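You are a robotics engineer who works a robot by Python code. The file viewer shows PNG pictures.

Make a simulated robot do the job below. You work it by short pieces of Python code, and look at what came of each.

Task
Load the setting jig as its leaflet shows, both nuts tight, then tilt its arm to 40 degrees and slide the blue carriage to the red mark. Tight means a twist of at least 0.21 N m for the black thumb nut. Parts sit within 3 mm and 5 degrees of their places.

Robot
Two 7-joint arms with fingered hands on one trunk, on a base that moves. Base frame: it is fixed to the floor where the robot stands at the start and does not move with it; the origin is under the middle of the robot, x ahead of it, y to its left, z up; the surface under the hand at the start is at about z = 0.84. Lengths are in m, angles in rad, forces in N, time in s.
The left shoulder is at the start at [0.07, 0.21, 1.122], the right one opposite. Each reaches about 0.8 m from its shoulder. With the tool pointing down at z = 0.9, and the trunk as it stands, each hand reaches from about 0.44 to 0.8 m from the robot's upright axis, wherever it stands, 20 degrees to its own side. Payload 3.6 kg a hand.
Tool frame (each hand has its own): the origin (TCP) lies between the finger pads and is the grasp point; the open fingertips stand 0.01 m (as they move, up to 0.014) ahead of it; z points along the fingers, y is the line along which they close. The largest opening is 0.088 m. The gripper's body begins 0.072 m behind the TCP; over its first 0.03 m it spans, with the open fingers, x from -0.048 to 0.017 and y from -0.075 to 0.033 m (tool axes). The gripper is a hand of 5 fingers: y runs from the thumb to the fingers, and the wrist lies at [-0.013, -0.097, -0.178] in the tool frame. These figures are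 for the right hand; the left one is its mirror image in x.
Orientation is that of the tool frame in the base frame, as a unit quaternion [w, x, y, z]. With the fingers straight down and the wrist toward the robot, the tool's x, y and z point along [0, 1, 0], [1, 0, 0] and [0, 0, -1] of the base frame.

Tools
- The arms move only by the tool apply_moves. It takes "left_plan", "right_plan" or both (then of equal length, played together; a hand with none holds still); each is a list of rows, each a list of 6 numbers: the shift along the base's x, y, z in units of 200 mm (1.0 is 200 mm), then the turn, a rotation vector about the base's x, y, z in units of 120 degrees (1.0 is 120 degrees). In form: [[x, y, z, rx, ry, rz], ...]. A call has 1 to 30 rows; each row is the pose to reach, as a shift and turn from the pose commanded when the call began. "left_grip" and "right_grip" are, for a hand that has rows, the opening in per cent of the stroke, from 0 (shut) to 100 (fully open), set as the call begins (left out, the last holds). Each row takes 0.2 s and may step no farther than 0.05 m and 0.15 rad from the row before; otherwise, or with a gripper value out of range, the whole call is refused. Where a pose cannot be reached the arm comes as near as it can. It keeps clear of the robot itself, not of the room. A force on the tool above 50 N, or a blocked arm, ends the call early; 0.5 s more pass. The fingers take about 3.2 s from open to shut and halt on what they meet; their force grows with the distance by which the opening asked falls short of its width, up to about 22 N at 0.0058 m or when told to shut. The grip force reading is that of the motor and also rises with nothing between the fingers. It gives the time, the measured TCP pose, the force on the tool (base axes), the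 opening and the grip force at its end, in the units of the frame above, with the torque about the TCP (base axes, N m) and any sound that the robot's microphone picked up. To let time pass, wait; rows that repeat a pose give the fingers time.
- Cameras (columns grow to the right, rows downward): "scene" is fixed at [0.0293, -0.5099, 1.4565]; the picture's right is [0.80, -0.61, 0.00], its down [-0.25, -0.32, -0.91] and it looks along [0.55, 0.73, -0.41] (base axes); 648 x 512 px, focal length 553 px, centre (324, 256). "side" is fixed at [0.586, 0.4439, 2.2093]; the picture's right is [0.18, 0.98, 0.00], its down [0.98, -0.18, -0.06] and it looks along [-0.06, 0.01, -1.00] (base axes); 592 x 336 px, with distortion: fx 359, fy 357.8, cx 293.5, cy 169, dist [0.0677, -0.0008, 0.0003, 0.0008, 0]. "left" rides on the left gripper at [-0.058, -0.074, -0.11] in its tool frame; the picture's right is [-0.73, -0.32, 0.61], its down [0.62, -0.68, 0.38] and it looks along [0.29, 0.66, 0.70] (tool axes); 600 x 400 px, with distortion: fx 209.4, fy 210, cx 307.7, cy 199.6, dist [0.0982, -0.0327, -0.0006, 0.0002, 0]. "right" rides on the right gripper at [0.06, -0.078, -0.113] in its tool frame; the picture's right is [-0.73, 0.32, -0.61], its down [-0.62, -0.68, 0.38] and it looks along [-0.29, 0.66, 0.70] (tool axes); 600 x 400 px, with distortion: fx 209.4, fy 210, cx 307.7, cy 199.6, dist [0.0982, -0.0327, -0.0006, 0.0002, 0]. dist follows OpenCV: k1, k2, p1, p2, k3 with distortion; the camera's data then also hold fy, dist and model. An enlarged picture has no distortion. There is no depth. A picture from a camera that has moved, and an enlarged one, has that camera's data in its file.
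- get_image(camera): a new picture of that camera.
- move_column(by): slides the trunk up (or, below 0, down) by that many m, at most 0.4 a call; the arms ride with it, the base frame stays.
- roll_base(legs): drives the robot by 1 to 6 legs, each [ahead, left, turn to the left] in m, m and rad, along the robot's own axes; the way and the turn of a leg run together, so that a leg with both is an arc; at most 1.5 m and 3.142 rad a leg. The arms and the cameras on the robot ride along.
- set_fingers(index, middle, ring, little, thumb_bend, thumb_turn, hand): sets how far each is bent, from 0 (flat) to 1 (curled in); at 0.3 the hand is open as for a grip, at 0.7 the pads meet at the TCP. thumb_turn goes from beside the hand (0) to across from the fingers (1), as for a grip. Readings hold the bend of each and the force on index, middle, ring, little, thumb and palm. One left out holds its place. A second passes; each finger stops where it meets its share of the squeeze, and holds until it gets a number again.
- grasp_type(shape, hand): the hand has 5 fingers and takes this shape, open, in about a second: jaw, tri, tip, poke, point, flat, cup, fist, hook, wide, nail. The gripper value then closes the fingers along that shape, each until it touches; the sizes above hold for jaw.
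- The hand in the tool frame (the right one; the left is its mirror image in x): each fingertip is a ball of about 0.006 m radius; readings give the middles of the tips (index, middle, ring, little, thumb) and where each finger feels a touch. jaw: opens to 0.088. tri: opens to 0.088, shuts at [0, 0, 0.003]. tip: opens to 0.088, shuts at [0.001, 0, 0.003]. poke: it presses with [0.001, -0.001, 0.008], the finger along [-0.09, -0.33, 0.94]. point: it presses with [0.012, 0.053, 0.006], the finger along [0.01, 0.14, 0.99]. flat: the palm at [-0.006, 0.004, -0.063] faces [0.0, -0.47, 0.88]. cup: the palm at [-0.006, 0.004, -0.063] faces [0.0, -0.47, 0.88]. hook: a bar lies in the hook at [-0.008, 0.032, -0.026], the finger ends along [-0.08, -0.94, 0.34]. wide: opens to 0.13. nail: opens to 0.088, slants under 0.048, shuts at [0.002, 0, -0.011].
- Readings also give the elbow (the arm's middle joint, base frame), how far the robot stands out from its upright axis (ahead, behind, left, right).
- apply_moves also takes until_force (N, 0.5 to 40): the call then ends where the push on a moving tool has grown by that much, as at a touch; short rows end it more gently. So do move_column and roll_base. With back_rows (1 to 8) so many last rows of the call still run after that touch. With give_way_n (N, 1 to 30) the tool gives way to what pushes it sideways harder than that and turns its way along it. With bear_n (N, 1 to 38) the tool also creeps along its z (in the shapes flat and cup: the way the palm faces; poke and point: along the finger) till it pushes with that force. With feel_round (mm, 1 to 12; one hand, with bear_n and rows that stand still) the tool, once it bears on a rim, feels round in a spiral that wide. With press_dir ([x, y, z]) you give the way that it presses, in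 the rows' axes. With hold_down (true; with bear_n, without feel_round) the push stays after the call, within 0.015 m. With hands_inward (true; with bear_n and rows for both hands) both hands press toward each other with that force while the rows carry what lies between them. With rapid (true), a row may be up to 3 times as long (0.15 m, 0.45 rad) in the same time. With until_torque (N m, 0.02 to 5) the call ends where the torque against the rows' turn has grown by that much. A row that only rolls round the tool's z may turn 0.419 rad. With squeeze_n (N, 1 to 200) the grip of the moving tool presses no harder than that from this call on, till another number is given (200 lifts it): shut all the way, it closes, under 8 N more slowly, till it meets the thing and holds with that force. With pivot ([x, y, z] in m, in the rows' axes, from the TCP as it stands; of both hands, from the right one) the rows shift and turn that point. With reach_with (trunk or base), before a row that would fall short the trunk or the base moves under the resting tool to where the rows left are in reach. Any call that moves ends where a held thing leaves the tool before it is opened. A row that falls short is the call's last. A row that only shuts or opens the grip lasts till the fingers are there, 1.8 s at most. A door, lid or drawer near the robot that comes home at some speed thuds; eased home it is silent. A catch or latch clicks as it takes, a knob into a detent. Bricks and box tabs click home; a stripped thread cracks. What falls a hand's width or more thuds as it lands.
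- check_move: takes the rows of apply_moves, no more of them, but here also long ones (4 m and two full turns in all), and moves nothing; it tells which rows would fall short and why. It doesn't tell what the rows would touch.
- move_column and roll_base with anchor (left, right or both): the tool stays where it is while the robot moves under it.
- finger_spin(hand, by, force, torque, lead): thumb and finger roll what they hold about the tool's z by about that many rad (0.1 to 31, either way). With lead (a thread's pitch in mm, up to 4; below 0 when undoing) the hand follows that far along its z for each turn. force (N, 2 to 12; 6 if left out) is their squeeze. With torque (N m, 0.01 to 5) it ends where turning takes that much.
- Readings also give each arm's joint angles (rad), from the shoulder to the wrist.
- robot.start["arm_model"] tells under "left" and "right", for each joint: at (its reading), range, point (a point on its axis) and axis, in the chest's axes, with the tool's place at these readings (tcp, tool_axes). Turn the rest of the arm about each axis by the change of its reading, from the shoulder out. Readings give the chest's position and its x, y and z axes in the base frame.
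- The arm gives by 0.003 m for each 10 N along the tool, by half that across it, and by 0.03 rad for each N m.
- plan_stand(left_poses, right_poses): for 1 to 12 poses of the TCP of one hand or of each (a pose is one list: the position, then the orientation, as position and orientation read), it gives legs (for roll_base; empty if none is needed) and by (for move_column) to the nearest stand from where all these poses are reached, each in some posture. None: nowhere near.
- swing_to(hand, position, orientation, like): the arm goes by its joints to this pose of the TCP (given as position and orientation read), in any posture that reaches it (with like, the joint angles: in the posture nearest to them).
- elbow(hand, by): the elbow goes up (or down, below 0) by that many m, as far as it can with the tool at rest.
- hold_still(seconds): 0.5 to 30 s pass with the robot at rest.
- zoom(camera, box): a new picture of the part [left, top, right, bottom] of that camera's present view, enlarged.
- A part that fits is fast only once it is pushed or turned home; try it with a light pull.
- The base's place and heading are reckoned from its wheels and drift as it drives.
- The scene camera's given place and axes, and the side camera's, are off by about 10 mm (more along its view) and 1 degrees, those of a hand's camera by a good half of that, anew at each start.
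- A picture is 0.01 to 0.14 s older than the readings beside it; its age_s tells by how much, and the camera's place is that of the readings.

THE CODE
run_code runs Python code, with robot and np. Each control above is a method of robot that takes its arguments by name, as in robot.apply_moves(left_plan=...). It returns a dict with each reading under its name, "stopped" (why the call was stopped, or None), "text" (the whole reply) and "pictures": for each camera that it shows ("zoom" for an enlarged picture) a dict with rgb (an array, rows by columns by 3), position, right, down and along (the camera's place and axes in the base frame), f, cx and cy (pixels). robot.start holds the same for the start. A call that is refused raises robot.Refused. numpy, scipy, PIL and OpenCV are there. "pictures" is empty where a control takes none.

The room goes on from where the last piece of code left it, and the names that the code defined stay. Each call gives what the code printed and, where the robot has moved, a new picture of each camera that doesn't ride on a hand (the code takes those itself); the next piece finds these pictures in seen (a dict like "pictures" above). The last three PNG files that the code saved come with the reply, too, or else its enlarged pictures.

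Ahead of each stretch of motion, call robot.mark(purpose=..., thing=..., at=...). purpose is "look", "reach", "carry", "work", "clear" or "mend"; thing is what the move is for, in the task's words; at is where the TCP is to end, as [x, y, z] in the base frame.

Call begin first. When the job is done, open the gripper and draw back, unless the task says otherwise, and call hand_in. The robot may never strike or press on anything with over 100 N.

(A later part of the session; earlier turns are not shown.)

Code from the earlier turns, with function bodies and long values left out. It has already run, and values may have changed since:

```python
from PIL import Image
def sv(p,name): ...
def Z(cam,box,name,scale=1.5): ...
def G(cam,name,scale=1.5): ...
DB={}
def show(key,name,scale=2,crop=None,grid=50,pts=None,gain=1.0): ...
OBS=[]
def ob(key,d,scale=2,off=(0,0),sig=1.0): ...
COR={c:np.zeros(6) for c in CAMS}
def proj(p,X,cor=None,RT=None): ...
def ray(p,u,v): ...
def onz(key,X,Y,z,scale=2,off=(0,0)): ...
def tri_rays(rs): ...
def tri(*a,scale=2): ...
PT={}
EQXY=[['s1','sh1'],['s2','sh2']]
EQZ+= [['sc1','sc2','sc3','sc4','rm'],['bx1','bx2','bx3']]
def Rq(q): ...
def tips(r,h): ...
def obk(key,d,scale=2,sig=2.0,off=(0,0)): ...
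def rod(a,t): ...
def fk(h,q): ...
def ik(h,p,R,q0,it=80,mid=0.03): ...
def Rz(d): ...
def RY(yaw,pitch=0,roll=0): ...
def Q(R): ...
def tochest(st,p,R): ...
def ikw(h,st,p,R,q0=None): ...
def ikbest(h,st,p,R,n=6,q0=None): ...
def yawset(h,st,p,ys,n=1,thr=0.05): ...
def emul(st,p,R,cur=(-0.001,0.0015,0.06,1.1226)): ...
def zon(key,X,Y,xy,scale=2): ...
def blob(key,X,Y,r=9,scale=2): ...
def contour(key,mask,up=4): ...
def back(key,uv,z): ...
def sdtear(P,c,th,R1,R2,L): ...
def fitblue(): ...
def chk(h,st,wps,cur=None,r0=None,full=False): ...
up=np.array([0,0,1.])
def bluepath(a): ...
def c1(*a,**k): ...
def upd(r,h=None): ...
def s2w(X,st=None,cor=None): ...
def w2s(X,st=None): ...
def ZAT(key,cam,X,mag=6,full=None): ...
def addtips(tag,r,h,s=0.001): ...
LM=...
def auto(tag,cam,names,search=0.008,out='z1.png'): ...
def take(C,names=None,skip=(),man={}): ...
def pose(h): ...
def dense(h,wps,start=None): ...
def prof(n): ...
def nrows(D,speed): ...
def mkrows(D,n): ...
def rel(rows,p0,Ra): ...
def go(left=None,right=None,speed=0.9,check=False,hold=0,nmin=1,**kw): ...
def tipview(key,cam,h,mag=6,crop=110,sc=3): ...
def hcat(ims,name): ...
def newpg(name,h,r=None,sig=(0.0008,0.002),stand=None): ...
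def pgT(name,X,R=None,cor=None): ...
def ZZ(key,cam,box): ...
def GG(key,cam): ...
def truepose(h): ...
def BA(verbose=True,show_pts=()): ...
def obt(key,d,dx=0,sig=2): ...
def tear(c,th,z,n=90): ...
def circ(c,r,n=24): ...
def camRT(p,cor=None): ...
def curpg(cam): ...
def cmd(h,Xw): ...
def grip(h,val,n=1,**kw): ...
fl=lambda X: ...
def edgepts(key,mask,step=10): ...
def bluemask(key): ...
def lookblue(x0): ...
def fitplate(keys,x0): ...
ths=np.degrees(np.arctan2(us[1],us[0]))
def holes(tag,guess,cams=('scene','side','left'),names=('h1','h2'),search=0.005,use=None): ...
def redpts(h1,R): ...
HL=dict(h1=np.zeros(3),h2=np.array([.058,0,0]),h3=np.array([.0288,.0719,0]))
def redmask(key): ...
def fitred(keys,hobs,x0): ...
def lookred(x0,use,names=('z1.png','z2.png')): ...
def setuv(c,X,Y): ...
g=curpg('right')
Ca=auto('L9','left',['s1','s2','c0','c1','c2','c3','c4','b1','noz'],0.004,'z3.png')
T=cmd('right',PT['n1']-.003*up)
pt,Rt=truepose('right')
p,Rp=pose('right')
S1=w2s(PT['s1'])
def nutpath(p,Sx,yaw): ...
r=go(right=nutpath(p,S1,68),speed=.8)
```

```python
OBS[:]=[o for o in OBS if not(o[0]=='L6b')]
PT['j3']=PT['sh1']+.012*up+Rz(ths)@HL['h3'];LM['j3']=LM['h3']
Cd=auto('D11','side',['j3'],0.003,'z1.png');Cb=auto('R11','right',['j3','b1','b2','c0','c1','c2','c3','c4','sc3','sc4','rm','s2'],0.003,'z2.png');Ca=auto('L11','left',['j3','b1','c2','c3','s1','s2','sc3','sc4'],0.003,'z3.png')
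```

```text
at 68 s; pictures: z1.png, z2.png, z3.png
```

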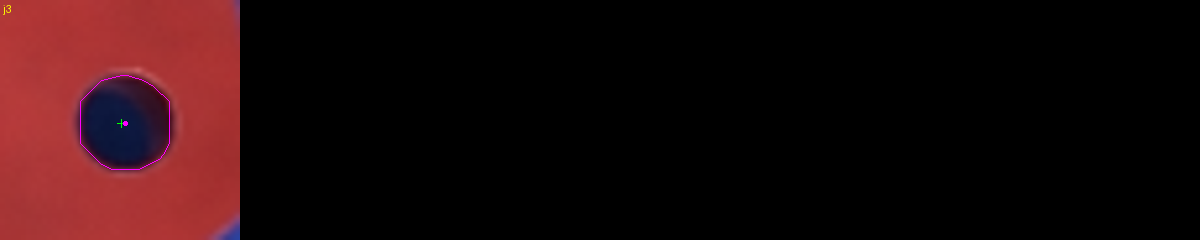

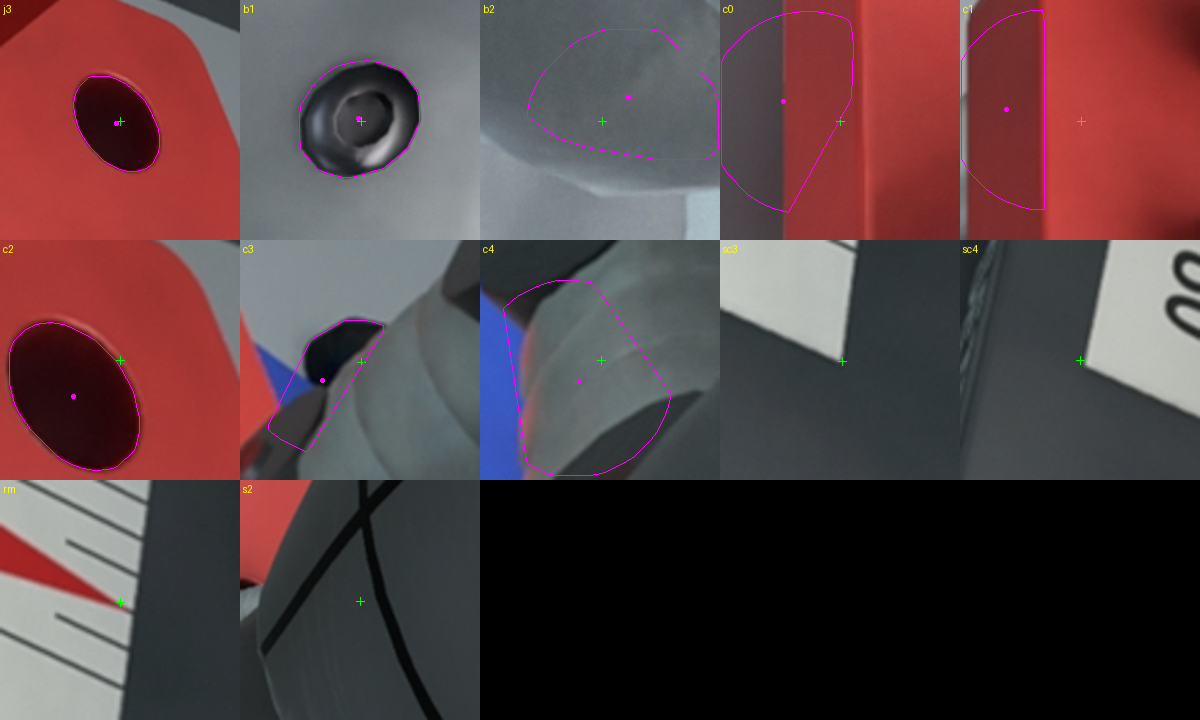

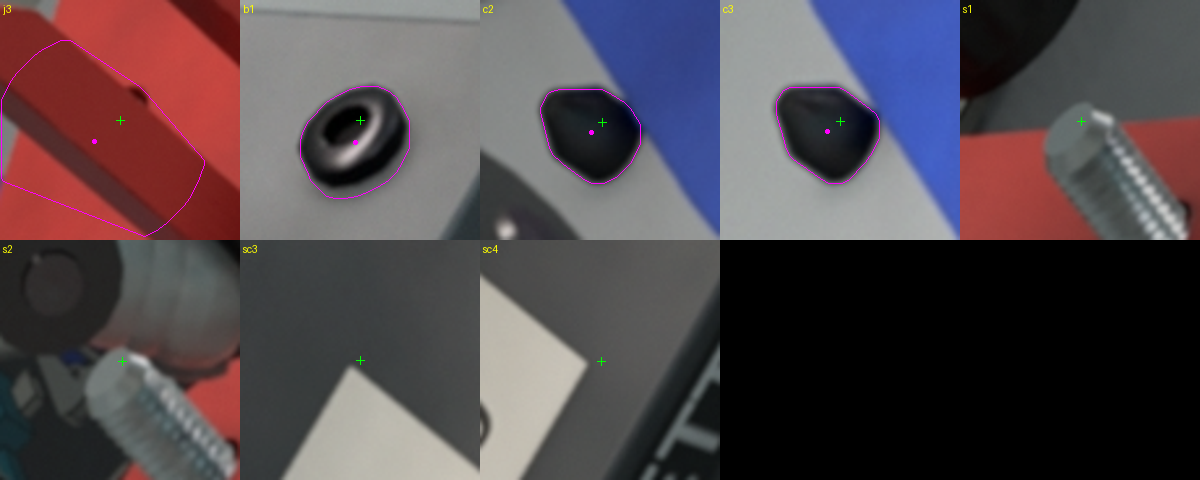

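```python
take(Cd);take(Cb,names=['j3'],man=dict(b1=(363,118),sc3=(843,362),sc4=(1085,366)));take(Ca,names=['c2','c3'],man=dict(b1=(346,127),s1=(1069,130),s2=(109,374),sc3=(351,365),sc4=(588,363)))
ob('Ln1',dict(j1=(726,575),nA=(505,252)));ob('Rn1w',dict(j1=(504,349),nA=(664,292)))
EQZ.append(['j3','j1','j2']);EQXY[0].append('j1');EQXY[1].append('j2')
BA(1,['s1','j1','j3','nA']);print('nut-stud mm',(PT['nA']-PT['s1'])*1000)
pt,Rt=truepose('right');print('nut in tool',Rt.T@(PT['nA']-pt))
def nutpts(c): return np.vstack([circ(c,.0148,40),circ(c,.0042,12),circ(c-.012*up,.0148,40),circ(c-.017*up,.0095,30)])
show('Ln1','z1.png',2,gain=1.5,pts=proj('Ln1',np.vstack([nutpts(PT['nA']),circ(PT['s1'],.003,12)]))-.5)
show('Rn1','z2.png',2,gain=2,pts=proj('Rn1',np.vstack([nutpts(PT['nA']),circ(PT['s1']-.014*up,.004,16)]))-.5)
```

```text
left [ 0.0039 -0.0012 -0.0194 -0.0037 -0.0078  0.0025] [0.0005 0.0005 0.0006 0.002  0.0017 0.0017]
right [-0.0022 -0.0004  0.0005 -0.0034  0.0031 -0.0055] [0.0005 0.0005 0.0006 0.0021 0.0022 0.002 ]
st1 [-0.0005 -0.003   0.0001  0.0005 -0.0004 -0.0019] [0.0017 0.0017 0.0009 0.0012 0.0014 0.0023]
pgr15 [-0.  0.  0.  0.  0. -0.] [0.002 0.002 0.002 0.003 0.003 0.003]
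pgr16 [-0.0001 -0.0001  0.0006 -0.0002  0.0002  0.0004] [0.0009 0.0008 0.0009 0.0023 0.0026 0.0019]
pgl17 [-0.0004 -0.001  -0.      0.0003 -0.0001 -0.0008] [0.001  0.001  0.0009 0.0021 0.0024 0.0021]
s1 [0.4219 0.6942 0.9627] stand: [0.422  0.6973 0.9625]
j1 [0.4219 0.6943 0.9483] stand: [0.4219 0.6974 0.9481]
j3 [0.4455 0.7684 0.9483] stand: [0.4454 0.7715 0.9481]
nA [0.421  0.6923 0.9914] stand: [0.421  0.6954 0.9912]
rms 0.35619079857893876
nut-stud mm [-0.9439 -1.8922 28.7533]
nut in tool [ 0.0007 -0.     -0.0043]
at 68 s; pictures: z1.png, z2.png
```

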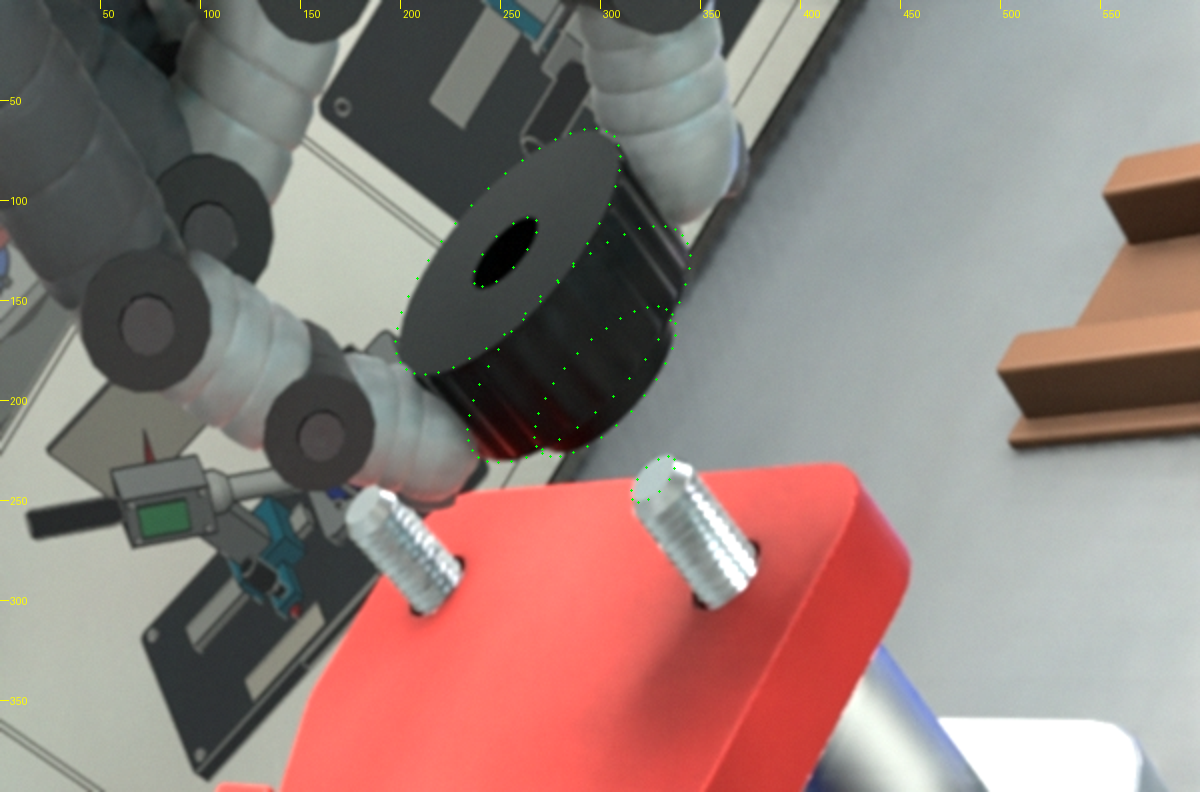

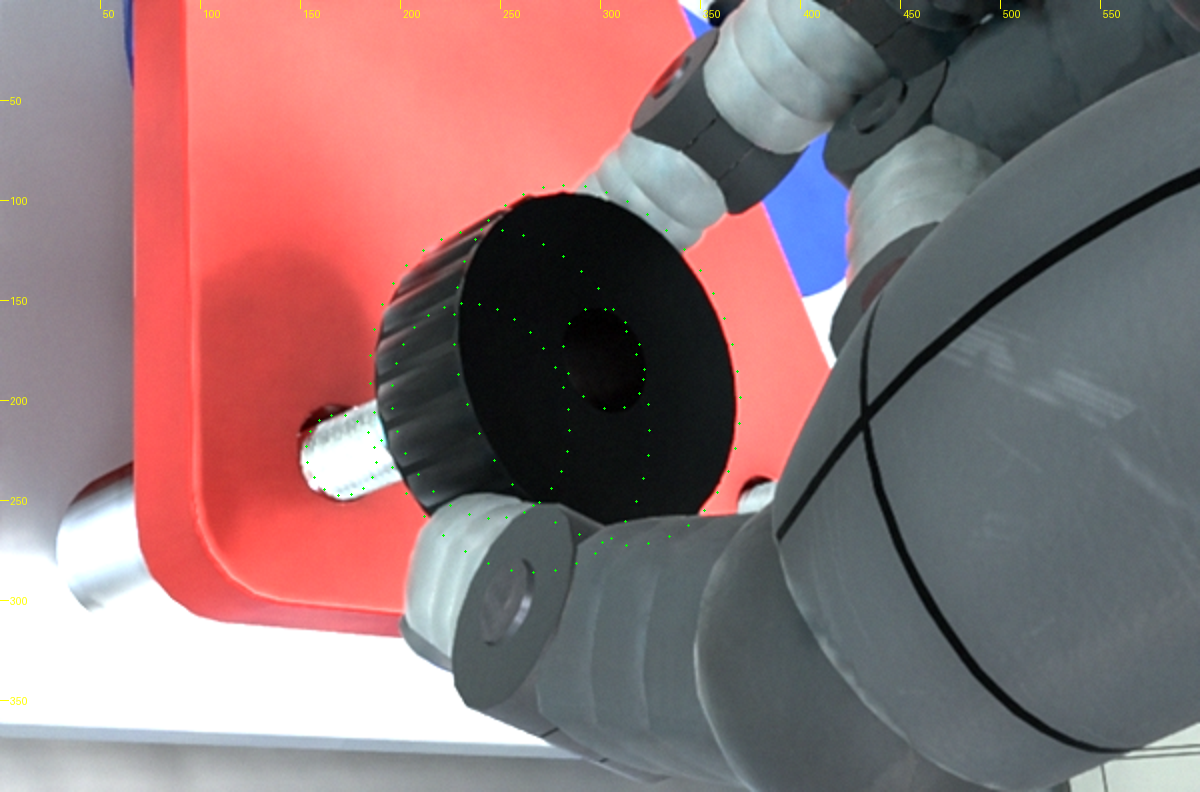

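```python
p,Rp=pose('right');d=PT['s1']+.017*up-PT['nA'];Dn=p+d
robot.mark(purpose='carry',thing='black thumb nut',at=fl(Dn-.004*up))
rows=[(Dn+z*up,Rp) for z in(.008,.004,.002,.0005,-.001,-.0025,-.004,-.0055,-.007,-.0085,-.01,-.0115,-.013)]
r=upd(robot.apply_moves(right_plan=rel(rows,p,Rp),until_force=2.5),'right');print(Dn,r['right_fingertips'])
def looknut(s_,zs=None):
    ZAT('Ln','left',PT[s_]+.006*up,6);ZZ('Rn','right',[240,185,385,300])
    pt,Rt=truepose('right');c=np.r_[PT[s_][:2],pt[2]+.0043 if zs is None else zs];print('model nut top',c[2],'above seated by mm',(c[2]-.017-PT['j1'][2])*1000)
    pts=np.vstack([nutpts(c),circ(PT['s1'],.003,12),circ(PT['s2'],.003,12)])
    show('Ln','z1.png',2,gain=1.5,pts=proj('Ln',pts)-.5);show('Rn','z2.png',2,gain=1.7,pts=proj('Rn',pts)-.5)
looknut('s1')
```

```text
t 71.1 stopped stopped in row 13 (right hand): the force on the tool changed by as much as was asked; the commanded pose now lies on the row's line, as far along as the tool got
  right [0.4242, 0.6974, 0.9646] yaw 67.9 z [-0.005  0.005 -1.   ] F [-1.7, -1.2, 1.6] T [-0.03, 0.01, -0.01] gap 0.0256 ff 4.7 [3.1, 0.0, 0.1, 0.1, 4.8, 0.0]
  [('right_touch', [[0.0006, 0.0135, 0.0024], None, None, None, [0.0, -0.0147, 0.0025]]), ("right joints allow a turn about the tool's z of", [0.873, -0.349]), ('stopped in row 13 (right hand)', "the force on the tool changed by as much as was asked; the commanded pose now lies on the row's line, as far along as the tool got")]
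[0.4227 0.6972 0.9746] [[0.0005, 0.0171, 0.0025], [-0.0066, -0.0026, -0.0472], [-0.0214, -0.004, -0.0532], [-0.031, -0.005, -0.0582], [-0.0001, -0.0193, 0.0017]]
model nut top 0.9690875143595588 above seated by mm 3.7658781437240885
at 71 s; pictures: scene, side, z1.png, z2.png
```

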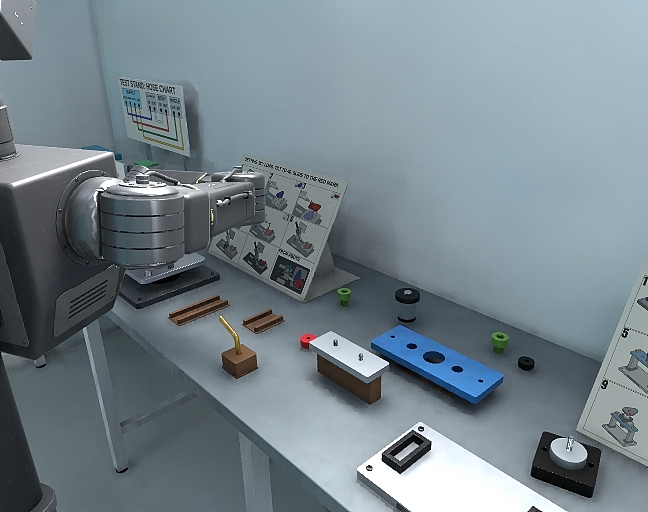

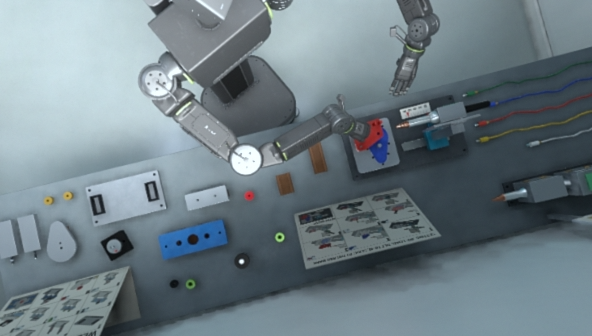

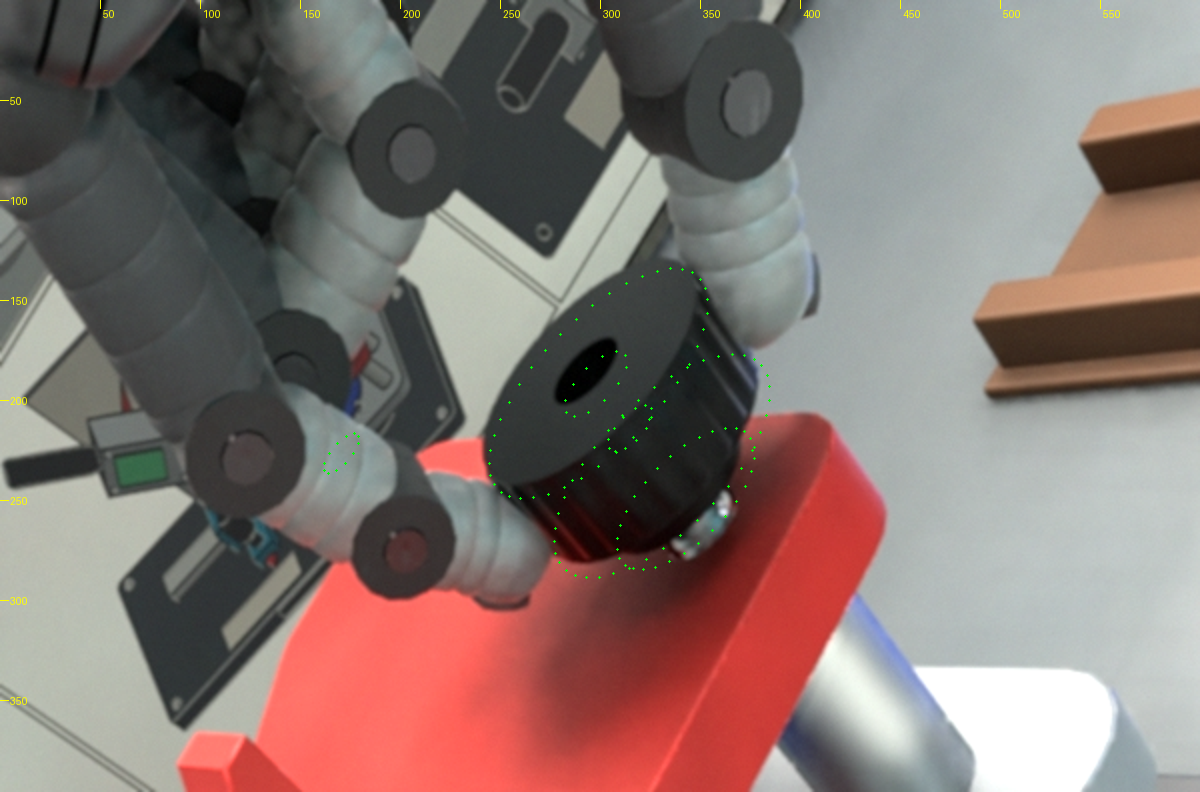

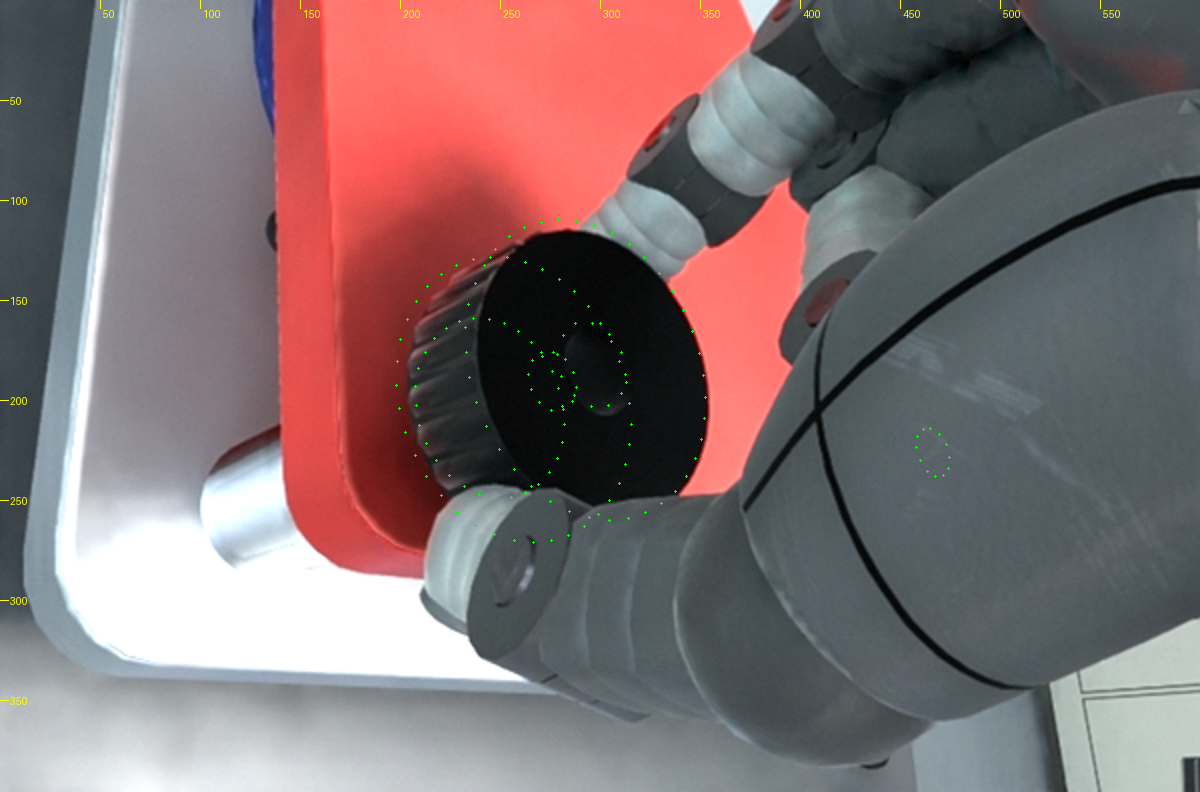

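```python
p,Rp=pose('right')
robot.mark(purpose='work',thing='black thumb nut',at=fl([.4222,.6973,p[2]-.0045]))
r=upd(robot.apply_moves(right_plan=[[-.0018/.2,-.0003/.2,0,0,0,0]]),'right')
r=upd(robot.finger_spin(hand='right',by=31,force=6,torque=0.3,lead=1.25),'right');print(r['text'])
looknut('s1',PT['j1'][2]+.017)
```

```text
t 71.9 stopped None
  right [0.4229, 0.6984, 0.9664] yaw 67.7 z [-0.004  0.003 -1.   ] F [2.0, -0.6, 0.3] T [0.0, 0.0, 0.04] gap 0.0247 ff 4.2 [3.9, 0.0, 0.0, 0.1, 3.3, 0.0]
  [('right_touch', [[0.001, 0.0139, 0.0024], None, None, None, [-0.0007, -0.014, 0.0017]]), ("right joints allow a turn about the tool's z of", [0.873, -0.349])]
t 154.2 stopped None
  right [0.4234, 0.6984, 0.9575] yaw 40.0 z [-0.011  0.023 -1.   ] F [-0.6, 0.2, 1.7] T [0.02, -0.03, 0.02] gap 0.0321 ff 0.1 [2.1, 0.0, 0.1, 0.0, 0.1, 0.0]
  [('left_mean force', [0.1, -0.13, 0.1]), ('right_mean force', [-2.14, 4.05, 3.51]), ('right_touch', [[0.0047, 0.0215, 0.0103], None, None, None, None]), ('fingers rolled', 21.921), ('strokes', 32)]
time: 154.2
left_position: [0.27, 0.8514, 0.9866]
left_orientation: [0.004, 0.829, 0.559, -0.001]
left_contact_force: [0.2, -0.5, 0.2]
left_mean force: [0.1, -0.13, 0.1]
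left_wrist_torque: [0.0, 0.02, 0.01]
left_finger_gap: 0.0954
left_finger_force: 0.0
left_shape: wide
left_bend: [0.27, 0.26, 0.26, 0.22, 0.14, 0.97]
left_finger forces: [0.0, 0.0, 0.1, 0.0, 0.0, 0.0]
left_fingertips: [[-0.0042, 0.0526, 0.0007], [0.0087, 0.0559, 0.0003], [0.0232, 0.0557, -0.0015], [0.0359, 0.0531, -0.019], [-0.0003, -0.0554, -0.0012]]
left_joint angles: [1.417, 1.489, -1.613, 1.71, 2.04, -0.913, -0.906]
left_elbow: [-0.083, 0.7852, 1.2205]
right_position: [0.4234, 0.6984, 0.9575]
right_orientation: [-0.01, 0.422, 0.906, 0.008]
right_contact_force: [-0.6, 0.2, 1.7]
right_mean force: [-2.14, 4.05, 3.51]
right_wrist_torque: [0.02, -0.03, 0.02]
right_finger_gap: 0.0321
right_finger_force: 0.1
right_shape: tip
right_bend: [0.58, 1.0, 1.0, 1.0, 0.56, 1.0]
right_finger forces: [2.1, 0.0, 0.1, 0.0, 0.1, 0.0]
right_fingertips: [[0.0029, 0.0204, 0.0032], [-0.0064, -0.0018, -0.0487], [-0.0204, -0.0037, -0.056], [-0.0318, -0.0037, -0.0593], [0.0001, -0.0225, 0.0022]]
right_touch: [[0.0047, 0.0215, 0.0103], -, -, -, -]
right_joint angles: [1.422, -0.159, -1.716, 1.304, -2.339, 1.272, -1.669]
right_elbow: [0.4516, 0.347, 1.1828]
trunk travel left (down, up): [-0.768, 0.172]
robot x, y, heading: [0.0745, 0.2773, 0.531]
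stands out: [0.555, 0.267, 0.578, 0.269]
chest position: [0.0723, 0.2818, 1.2314]
chest axes: [[0.8637, 0.504, -0.0023], [-0.504, 0.8637, -0.0022], [0.0009, 0.003, 1.0]]
fingers rolled: 21.921
strokes: 32
model nut top 0.9653216362158347 above seated by mm 0.0
at 154 s; pictures: scene, side, z1.png, z2.png
```

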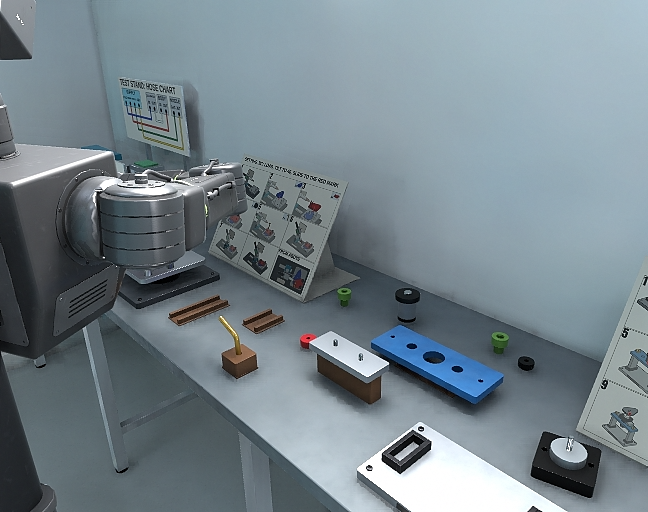

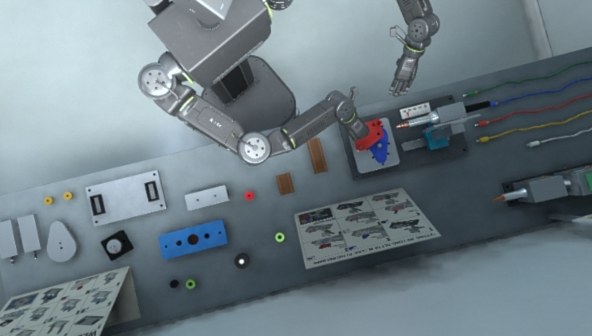

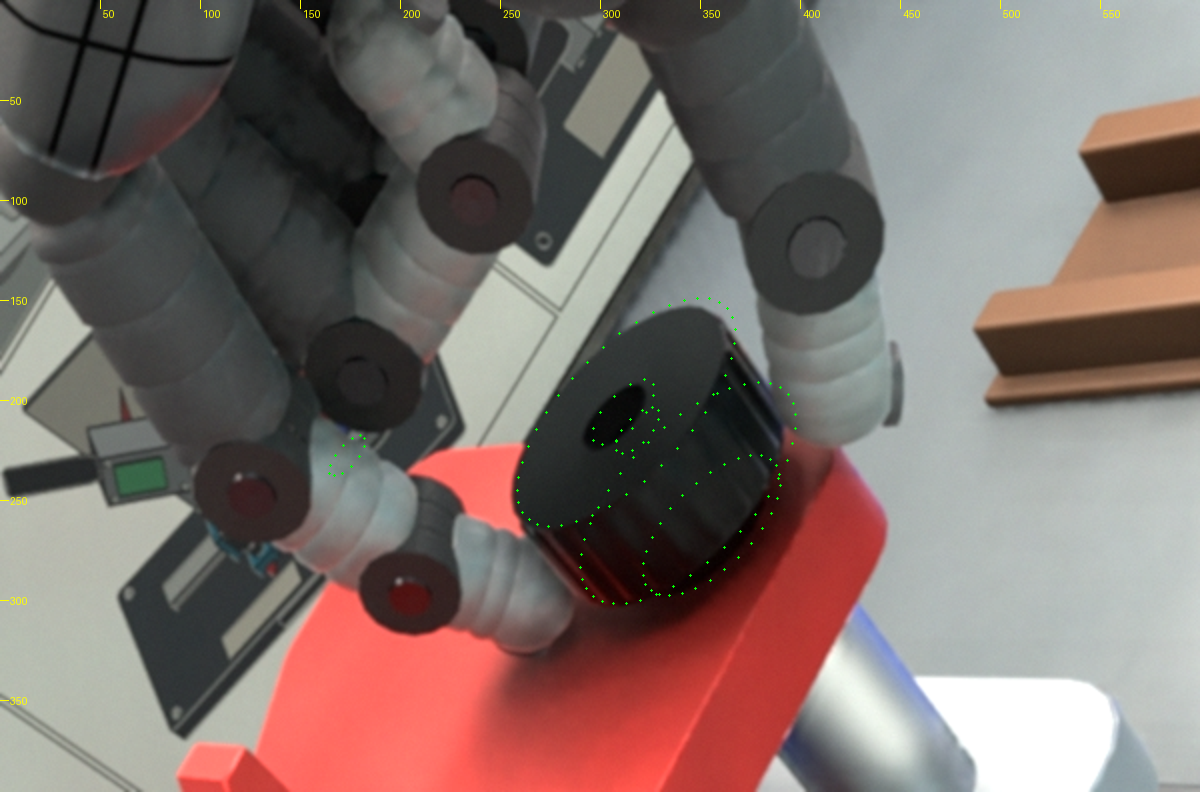

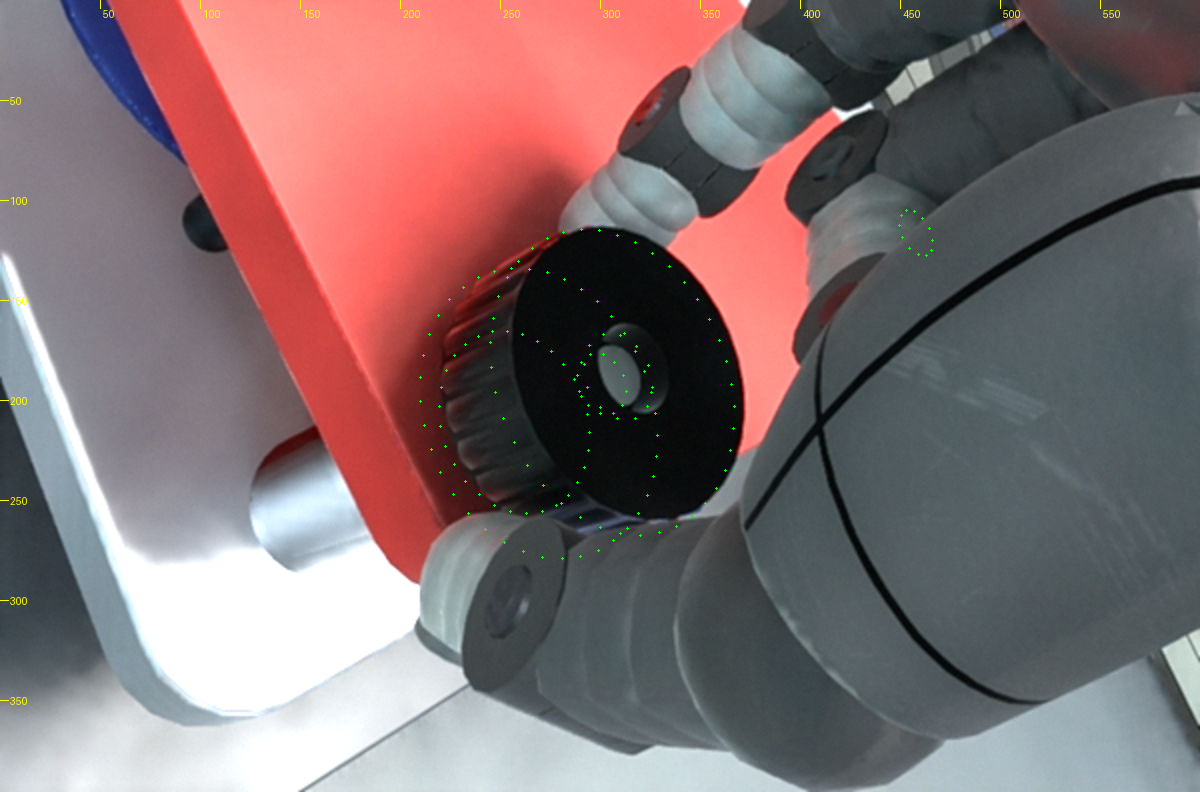

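```python
Cb=auto('R12','right',['j3','b1','c1','c4','sc3','sc4'],0.003,'z2.png');Ca=auto('L12','left',['b1','c2','c3','sc3','sc4'],0.003,'z3.png')
show('Ln','z1.png',5,crop=(230,140,440,330),gain=3.0,grid=20)
```

```text
at 154 s; pictures: z2.png, z3.png, z1.png
```

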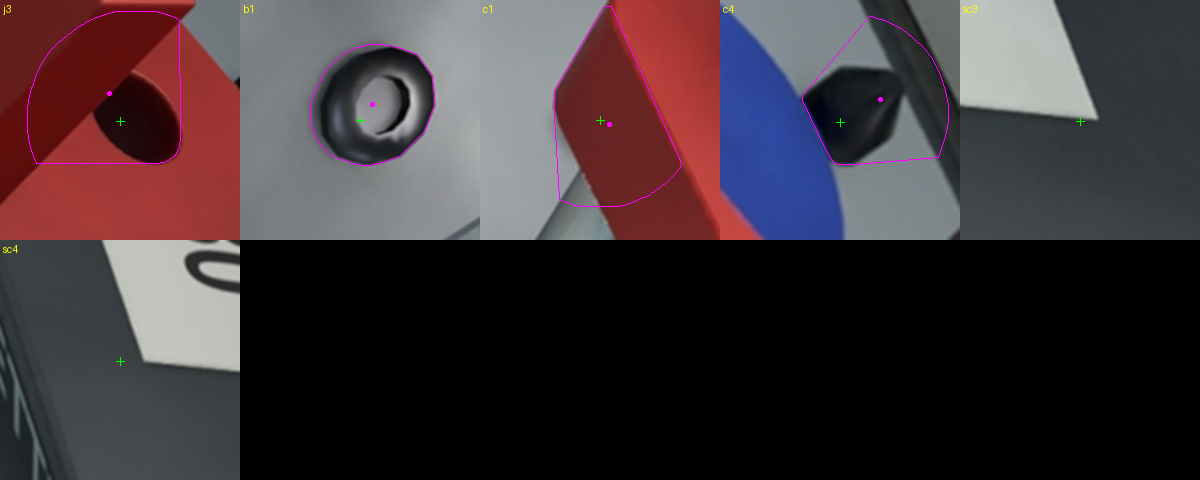

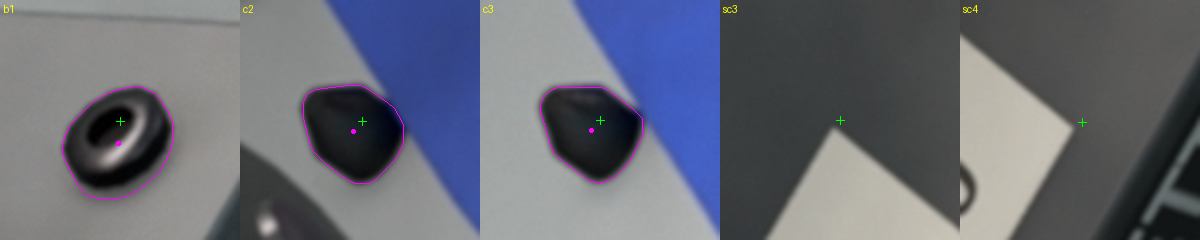

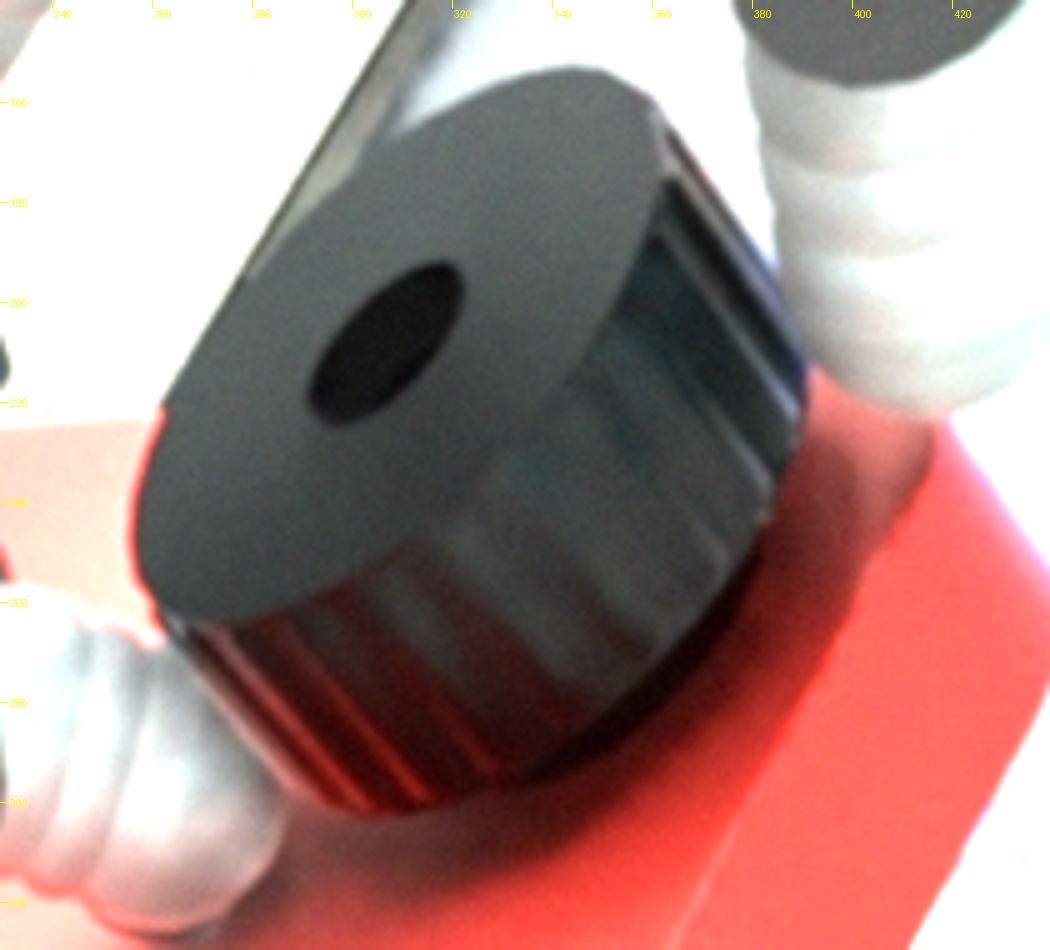

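```python
take(Cb,names=[],man=dict(b1=(381,103),sc3=(1099,120),sc4=(143,361),j3=(137,118)));take(Ca,names=['c2','c3'],man=dict(b1=(109,127),sc3=(833,126),sc4=(1075,127)))
ob('Ln',dict(nB=(614,416)));ob('Rn',dict(nB=(634,368)));EQXY[0].append('nB')
BA(1,['s1','nB']);print('nut bottom over plate mm',(PT['nB'][2]-.017-PT['j1'][2])*1000)
pt,Rt=truepose('right');print('nut top - tcp',PT['nB']-pt)
```

```text
left [ 0.0039 -0.0011 -0.0194 -0.0035 -0.0079  0.0026] [0.0005 0.0005 0.0006 0.0019 0.0017 0.0016]
right [-0.0022 -0.0004  0.0004 -0.0037  0.0033 -0.0054] [0.0005 0.0005 0.0006 0.002  0.0021 0.0019]
st1 [-0.0007 -0.0032  0.      0.0004 -0.0004 -0.0018] [0.0017 0.0017 0.0009 0.0012 0.0014 0.0023]
pgr18 [ 0.  0. -0.  0.  0. -0.] [0.002 0.002 0.002 0.003 0.003 0.003]
pgl19 [-0.0001 -0.0007 -0.0001  0.0003 -0.0002 -0.0008] [0.0009 0.0009 0.0008 0.0022 0.0024 0.0021]
pgr20 [-0.0017 -0.0002 -0.     -0.0004  0.     -0.0006] [0.0008 0.0007 0.0008 0.002  0.0027 0.0018]
s1 [0.422  0.6942 0.9627] stand: [0.4222 0.6975 0.9625]
nB [0.422  0.6942 0.9656] stand: [0.4222 0.6974 0.9654]
rms 0.35725373141831673
nut bottom over plate mm 0.18038750527216152
nut top - tcp [ 0.0006 -0.0008  0.0079]
at 154 s; pictures: none, as the robot has not moved
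```

```python
T=cmd('right',PT['nB']-.0032*up)
robot.mark(purpose='work',thing='black thumb nut',at=fl(T))
p,Rp=pose('right')
if go(right=[(T,RY(74))],check=True):
    r=go(right=[(T,RY(45)),(T,RY(74))],speed=.9);print(T)
    r=upd(robot.finger_spin(hand='right',by=4,force=9,torque=0.28,lead=0.5),'right');print([l for l in r['text'].split('\n') if not l.startswith(('left_','chest'))])
    looknut('s1',PT['j1'][2]+.017)
```

```text
6 rows: every row is in reach
t 156.6 stopped None
  right [0.4231, 0.698, 0.962] yaw 73.8 z [ 0.004  0.001 -1.   ] F [0.1, -0.9, 0.6] T [0.0, 0.01, 0.02] gap 0.0335 ff 0.1 [0.0, 0.0, 0.0, 0.0, 0.0, 0.0]
  [("right joints allow a turn about the tool's z of", [1.047, -0.349])]
[0.424  0.6976 0.9622]
t 210.1 stopped None
  right [0.4196, 0.6877, 0.9609] yaw 59.3 z [ 0.008 -0.    -1.   ] F [0.5, -0.7, 0.2] T [0.01, 0.01, -0.03] gap 0.0543 ff 0.0 [0.1, 0.1, 0.0, 0.0, 0.0, 0.0]
  [('left_mean force', [0.03, 0.02, 0.0]), ('right_mean force', [-0.46, 0.33, 0.16]), ('fingers rolled', 3.997), ('strokes', 8)]
['time: 210.1', 'right_position: [0.4196, 0.6877, 0.9609]', 'right_orientation: [0.004, 0.265, 0.964, 0.001]', 'right_contact_force: [0.5, -0.7, 0.2]', 'right_mean force: [-0.46, 0.33, 0.16]', 'right_wrist_torque: [0.01, 0.01, -0.03]', 'right_finger_gap: 0.0543', 'right_finger_force: 0.0', 'right_shape: tip', 'right_bend: [0.46, 0.93, 0.95, 0.96, 0.44, 1.0]', 'right_finger forces: [0.1, 0.1, 0.0, 0.0, 0.0, 0.0]', 'right_fingertips: [[0.0006, 0.032, 0.0023], [-0.007, -0.0029, -0.0404], [-0.0212, -0.0062, -0.0471], [-0.0311, -0.0072, -0.052], [-0.0004, -0.0339, 0.0031]]', 'right_joint angles: [1.401, -0.047, -1.672, 1.421, -2.321, 1.131, -1.995]', 'right_elbow: [0.4751, 0.3202, 1.1749]', 'trunk travel left (down, up): [-0.766, 0.174]', 'robot x, y,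 heading: [0.0745, 0.2774, 0.531]', 'stands out: [0.55, 0.267, 0.578, 0.267]', 'fingers rolled: 3.997', 'strokes: 8']
model nut top 0.9653726405668351 above seated by mm 0.0
at 210 s; pictures: scene, side, z1.png, z2.png
```

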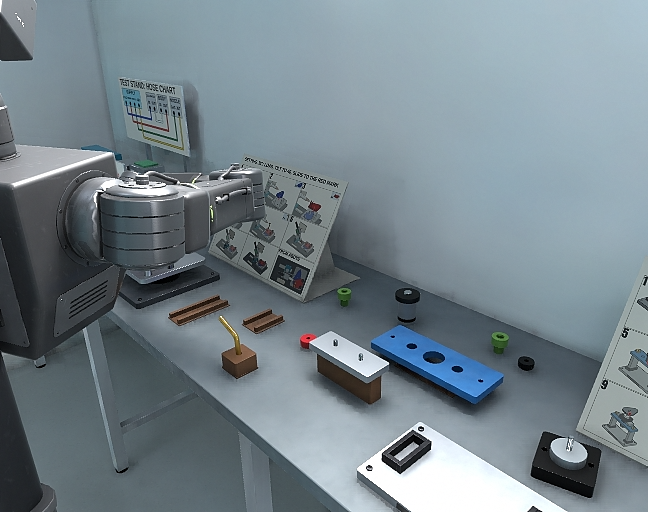

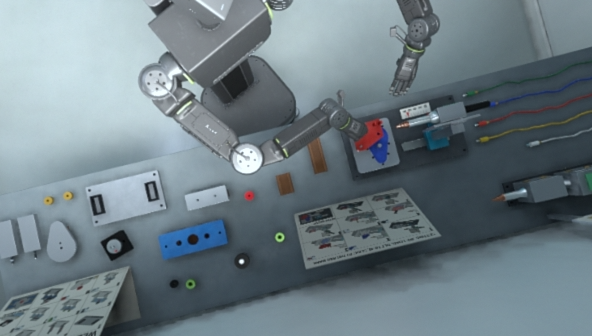

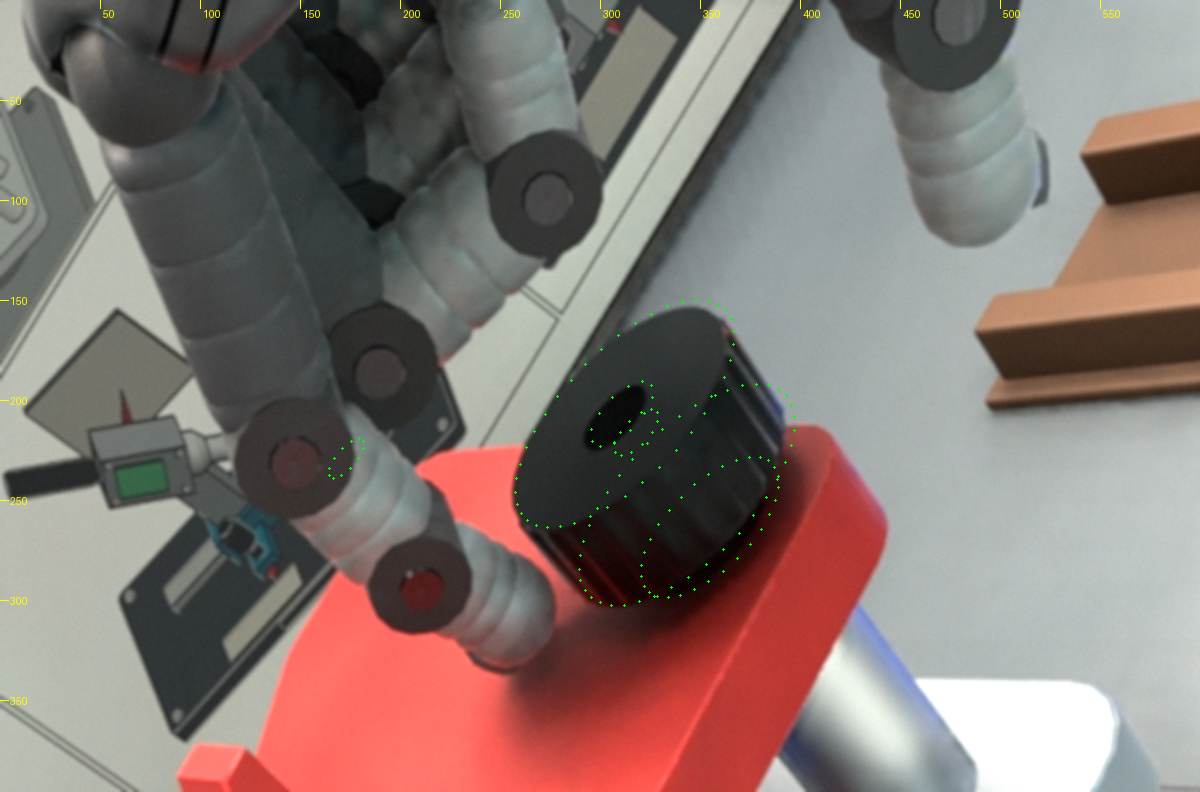

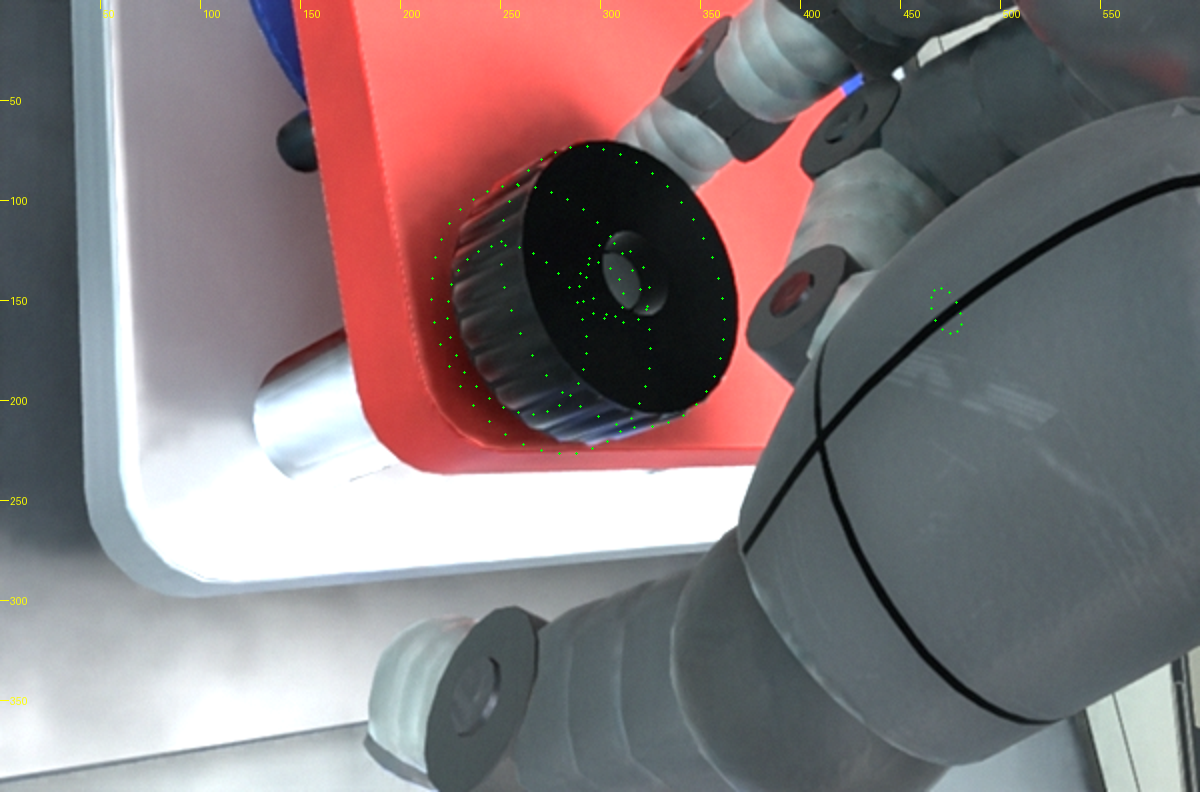

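```python
T1=np.array([.4235,.6977,.9625])
robot.mark(purpose='work',thing='black thumb nut',at=fl(T1))
go(right=[(T1+.002*up,None)],speed=.4)
r=upd(robot.grasp_type(shape='tri',hand='right'),'right')
r=go(right=[(T1+.001*up,RY(64)),(T1,RY(82))],speed=.4,right_grip=44);print(r['right_fingertips'])
ZZ('Rn','right',[240,185,385,300]);ZAT('Ln','left',PT['s1']+.006*up,6)
pt,Rt=truepose('right')
show('Rn','z1.png',2,gain=1.7,pts={'axis':proj('Rn',np.r_[pt[:2],PT['nB'][2]])-.5,'n':proj('Rn',PT['nB'])-.5});show('Ln','z2.png',2,gain=1.5)
```

```text
t 210.9 stopped None
  right [0.4226, 0.6957, 0.9629] yaw 59.3 z [ 0.008 -0.    -1.   ] F [-0.9, 0.2, 0.0] T [0.0, 0.01, -0.01] gap 0.0537 ff 0.0 [0.0, 0.0, 0.1, 0.0, 0.0, 0.0]
  [("right joints allow a turn about the tool's z of", [0.873, -0.524])]
t 211.8 stopped None
  right [0.4227, 0.6959, 0.9642] yaw 59.3 z [ 0.009  0.004 -1.   ] F [0.4, 0.3, 0.1] T [0.02, 0.0, 0.02] gap 0.0768 ff 0.0 [0.0, 0.0, 0.1, 0.0, 0.1, 0.0]
t 214.0 stopped None
  right [0.4232, 0.7008, 0.9606] yaw 81.9 z [-0.005 -0.008 -1.   ] F [0.2, 0.2, -0.1] T [0.02, -0.02, 0.01] gap 0.0386 ff 0.2 [0.0, 0.0, 0.0, 0.1, 0.0, 0.1]
  [("right joints allow a turn about the tool's z of", [1.222, -0.175])]
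[[0.0071, 0.0248, 0.0029], [-0.0082, 0.0249, 0.0027], [-0.0212, -0.0062, -0.0471], [-0.0311, -0.0072, -0.052], [0.0011, -0.027, 0.003]]
at 214 s; pictures: scene, side, z1.png, z2.png
```

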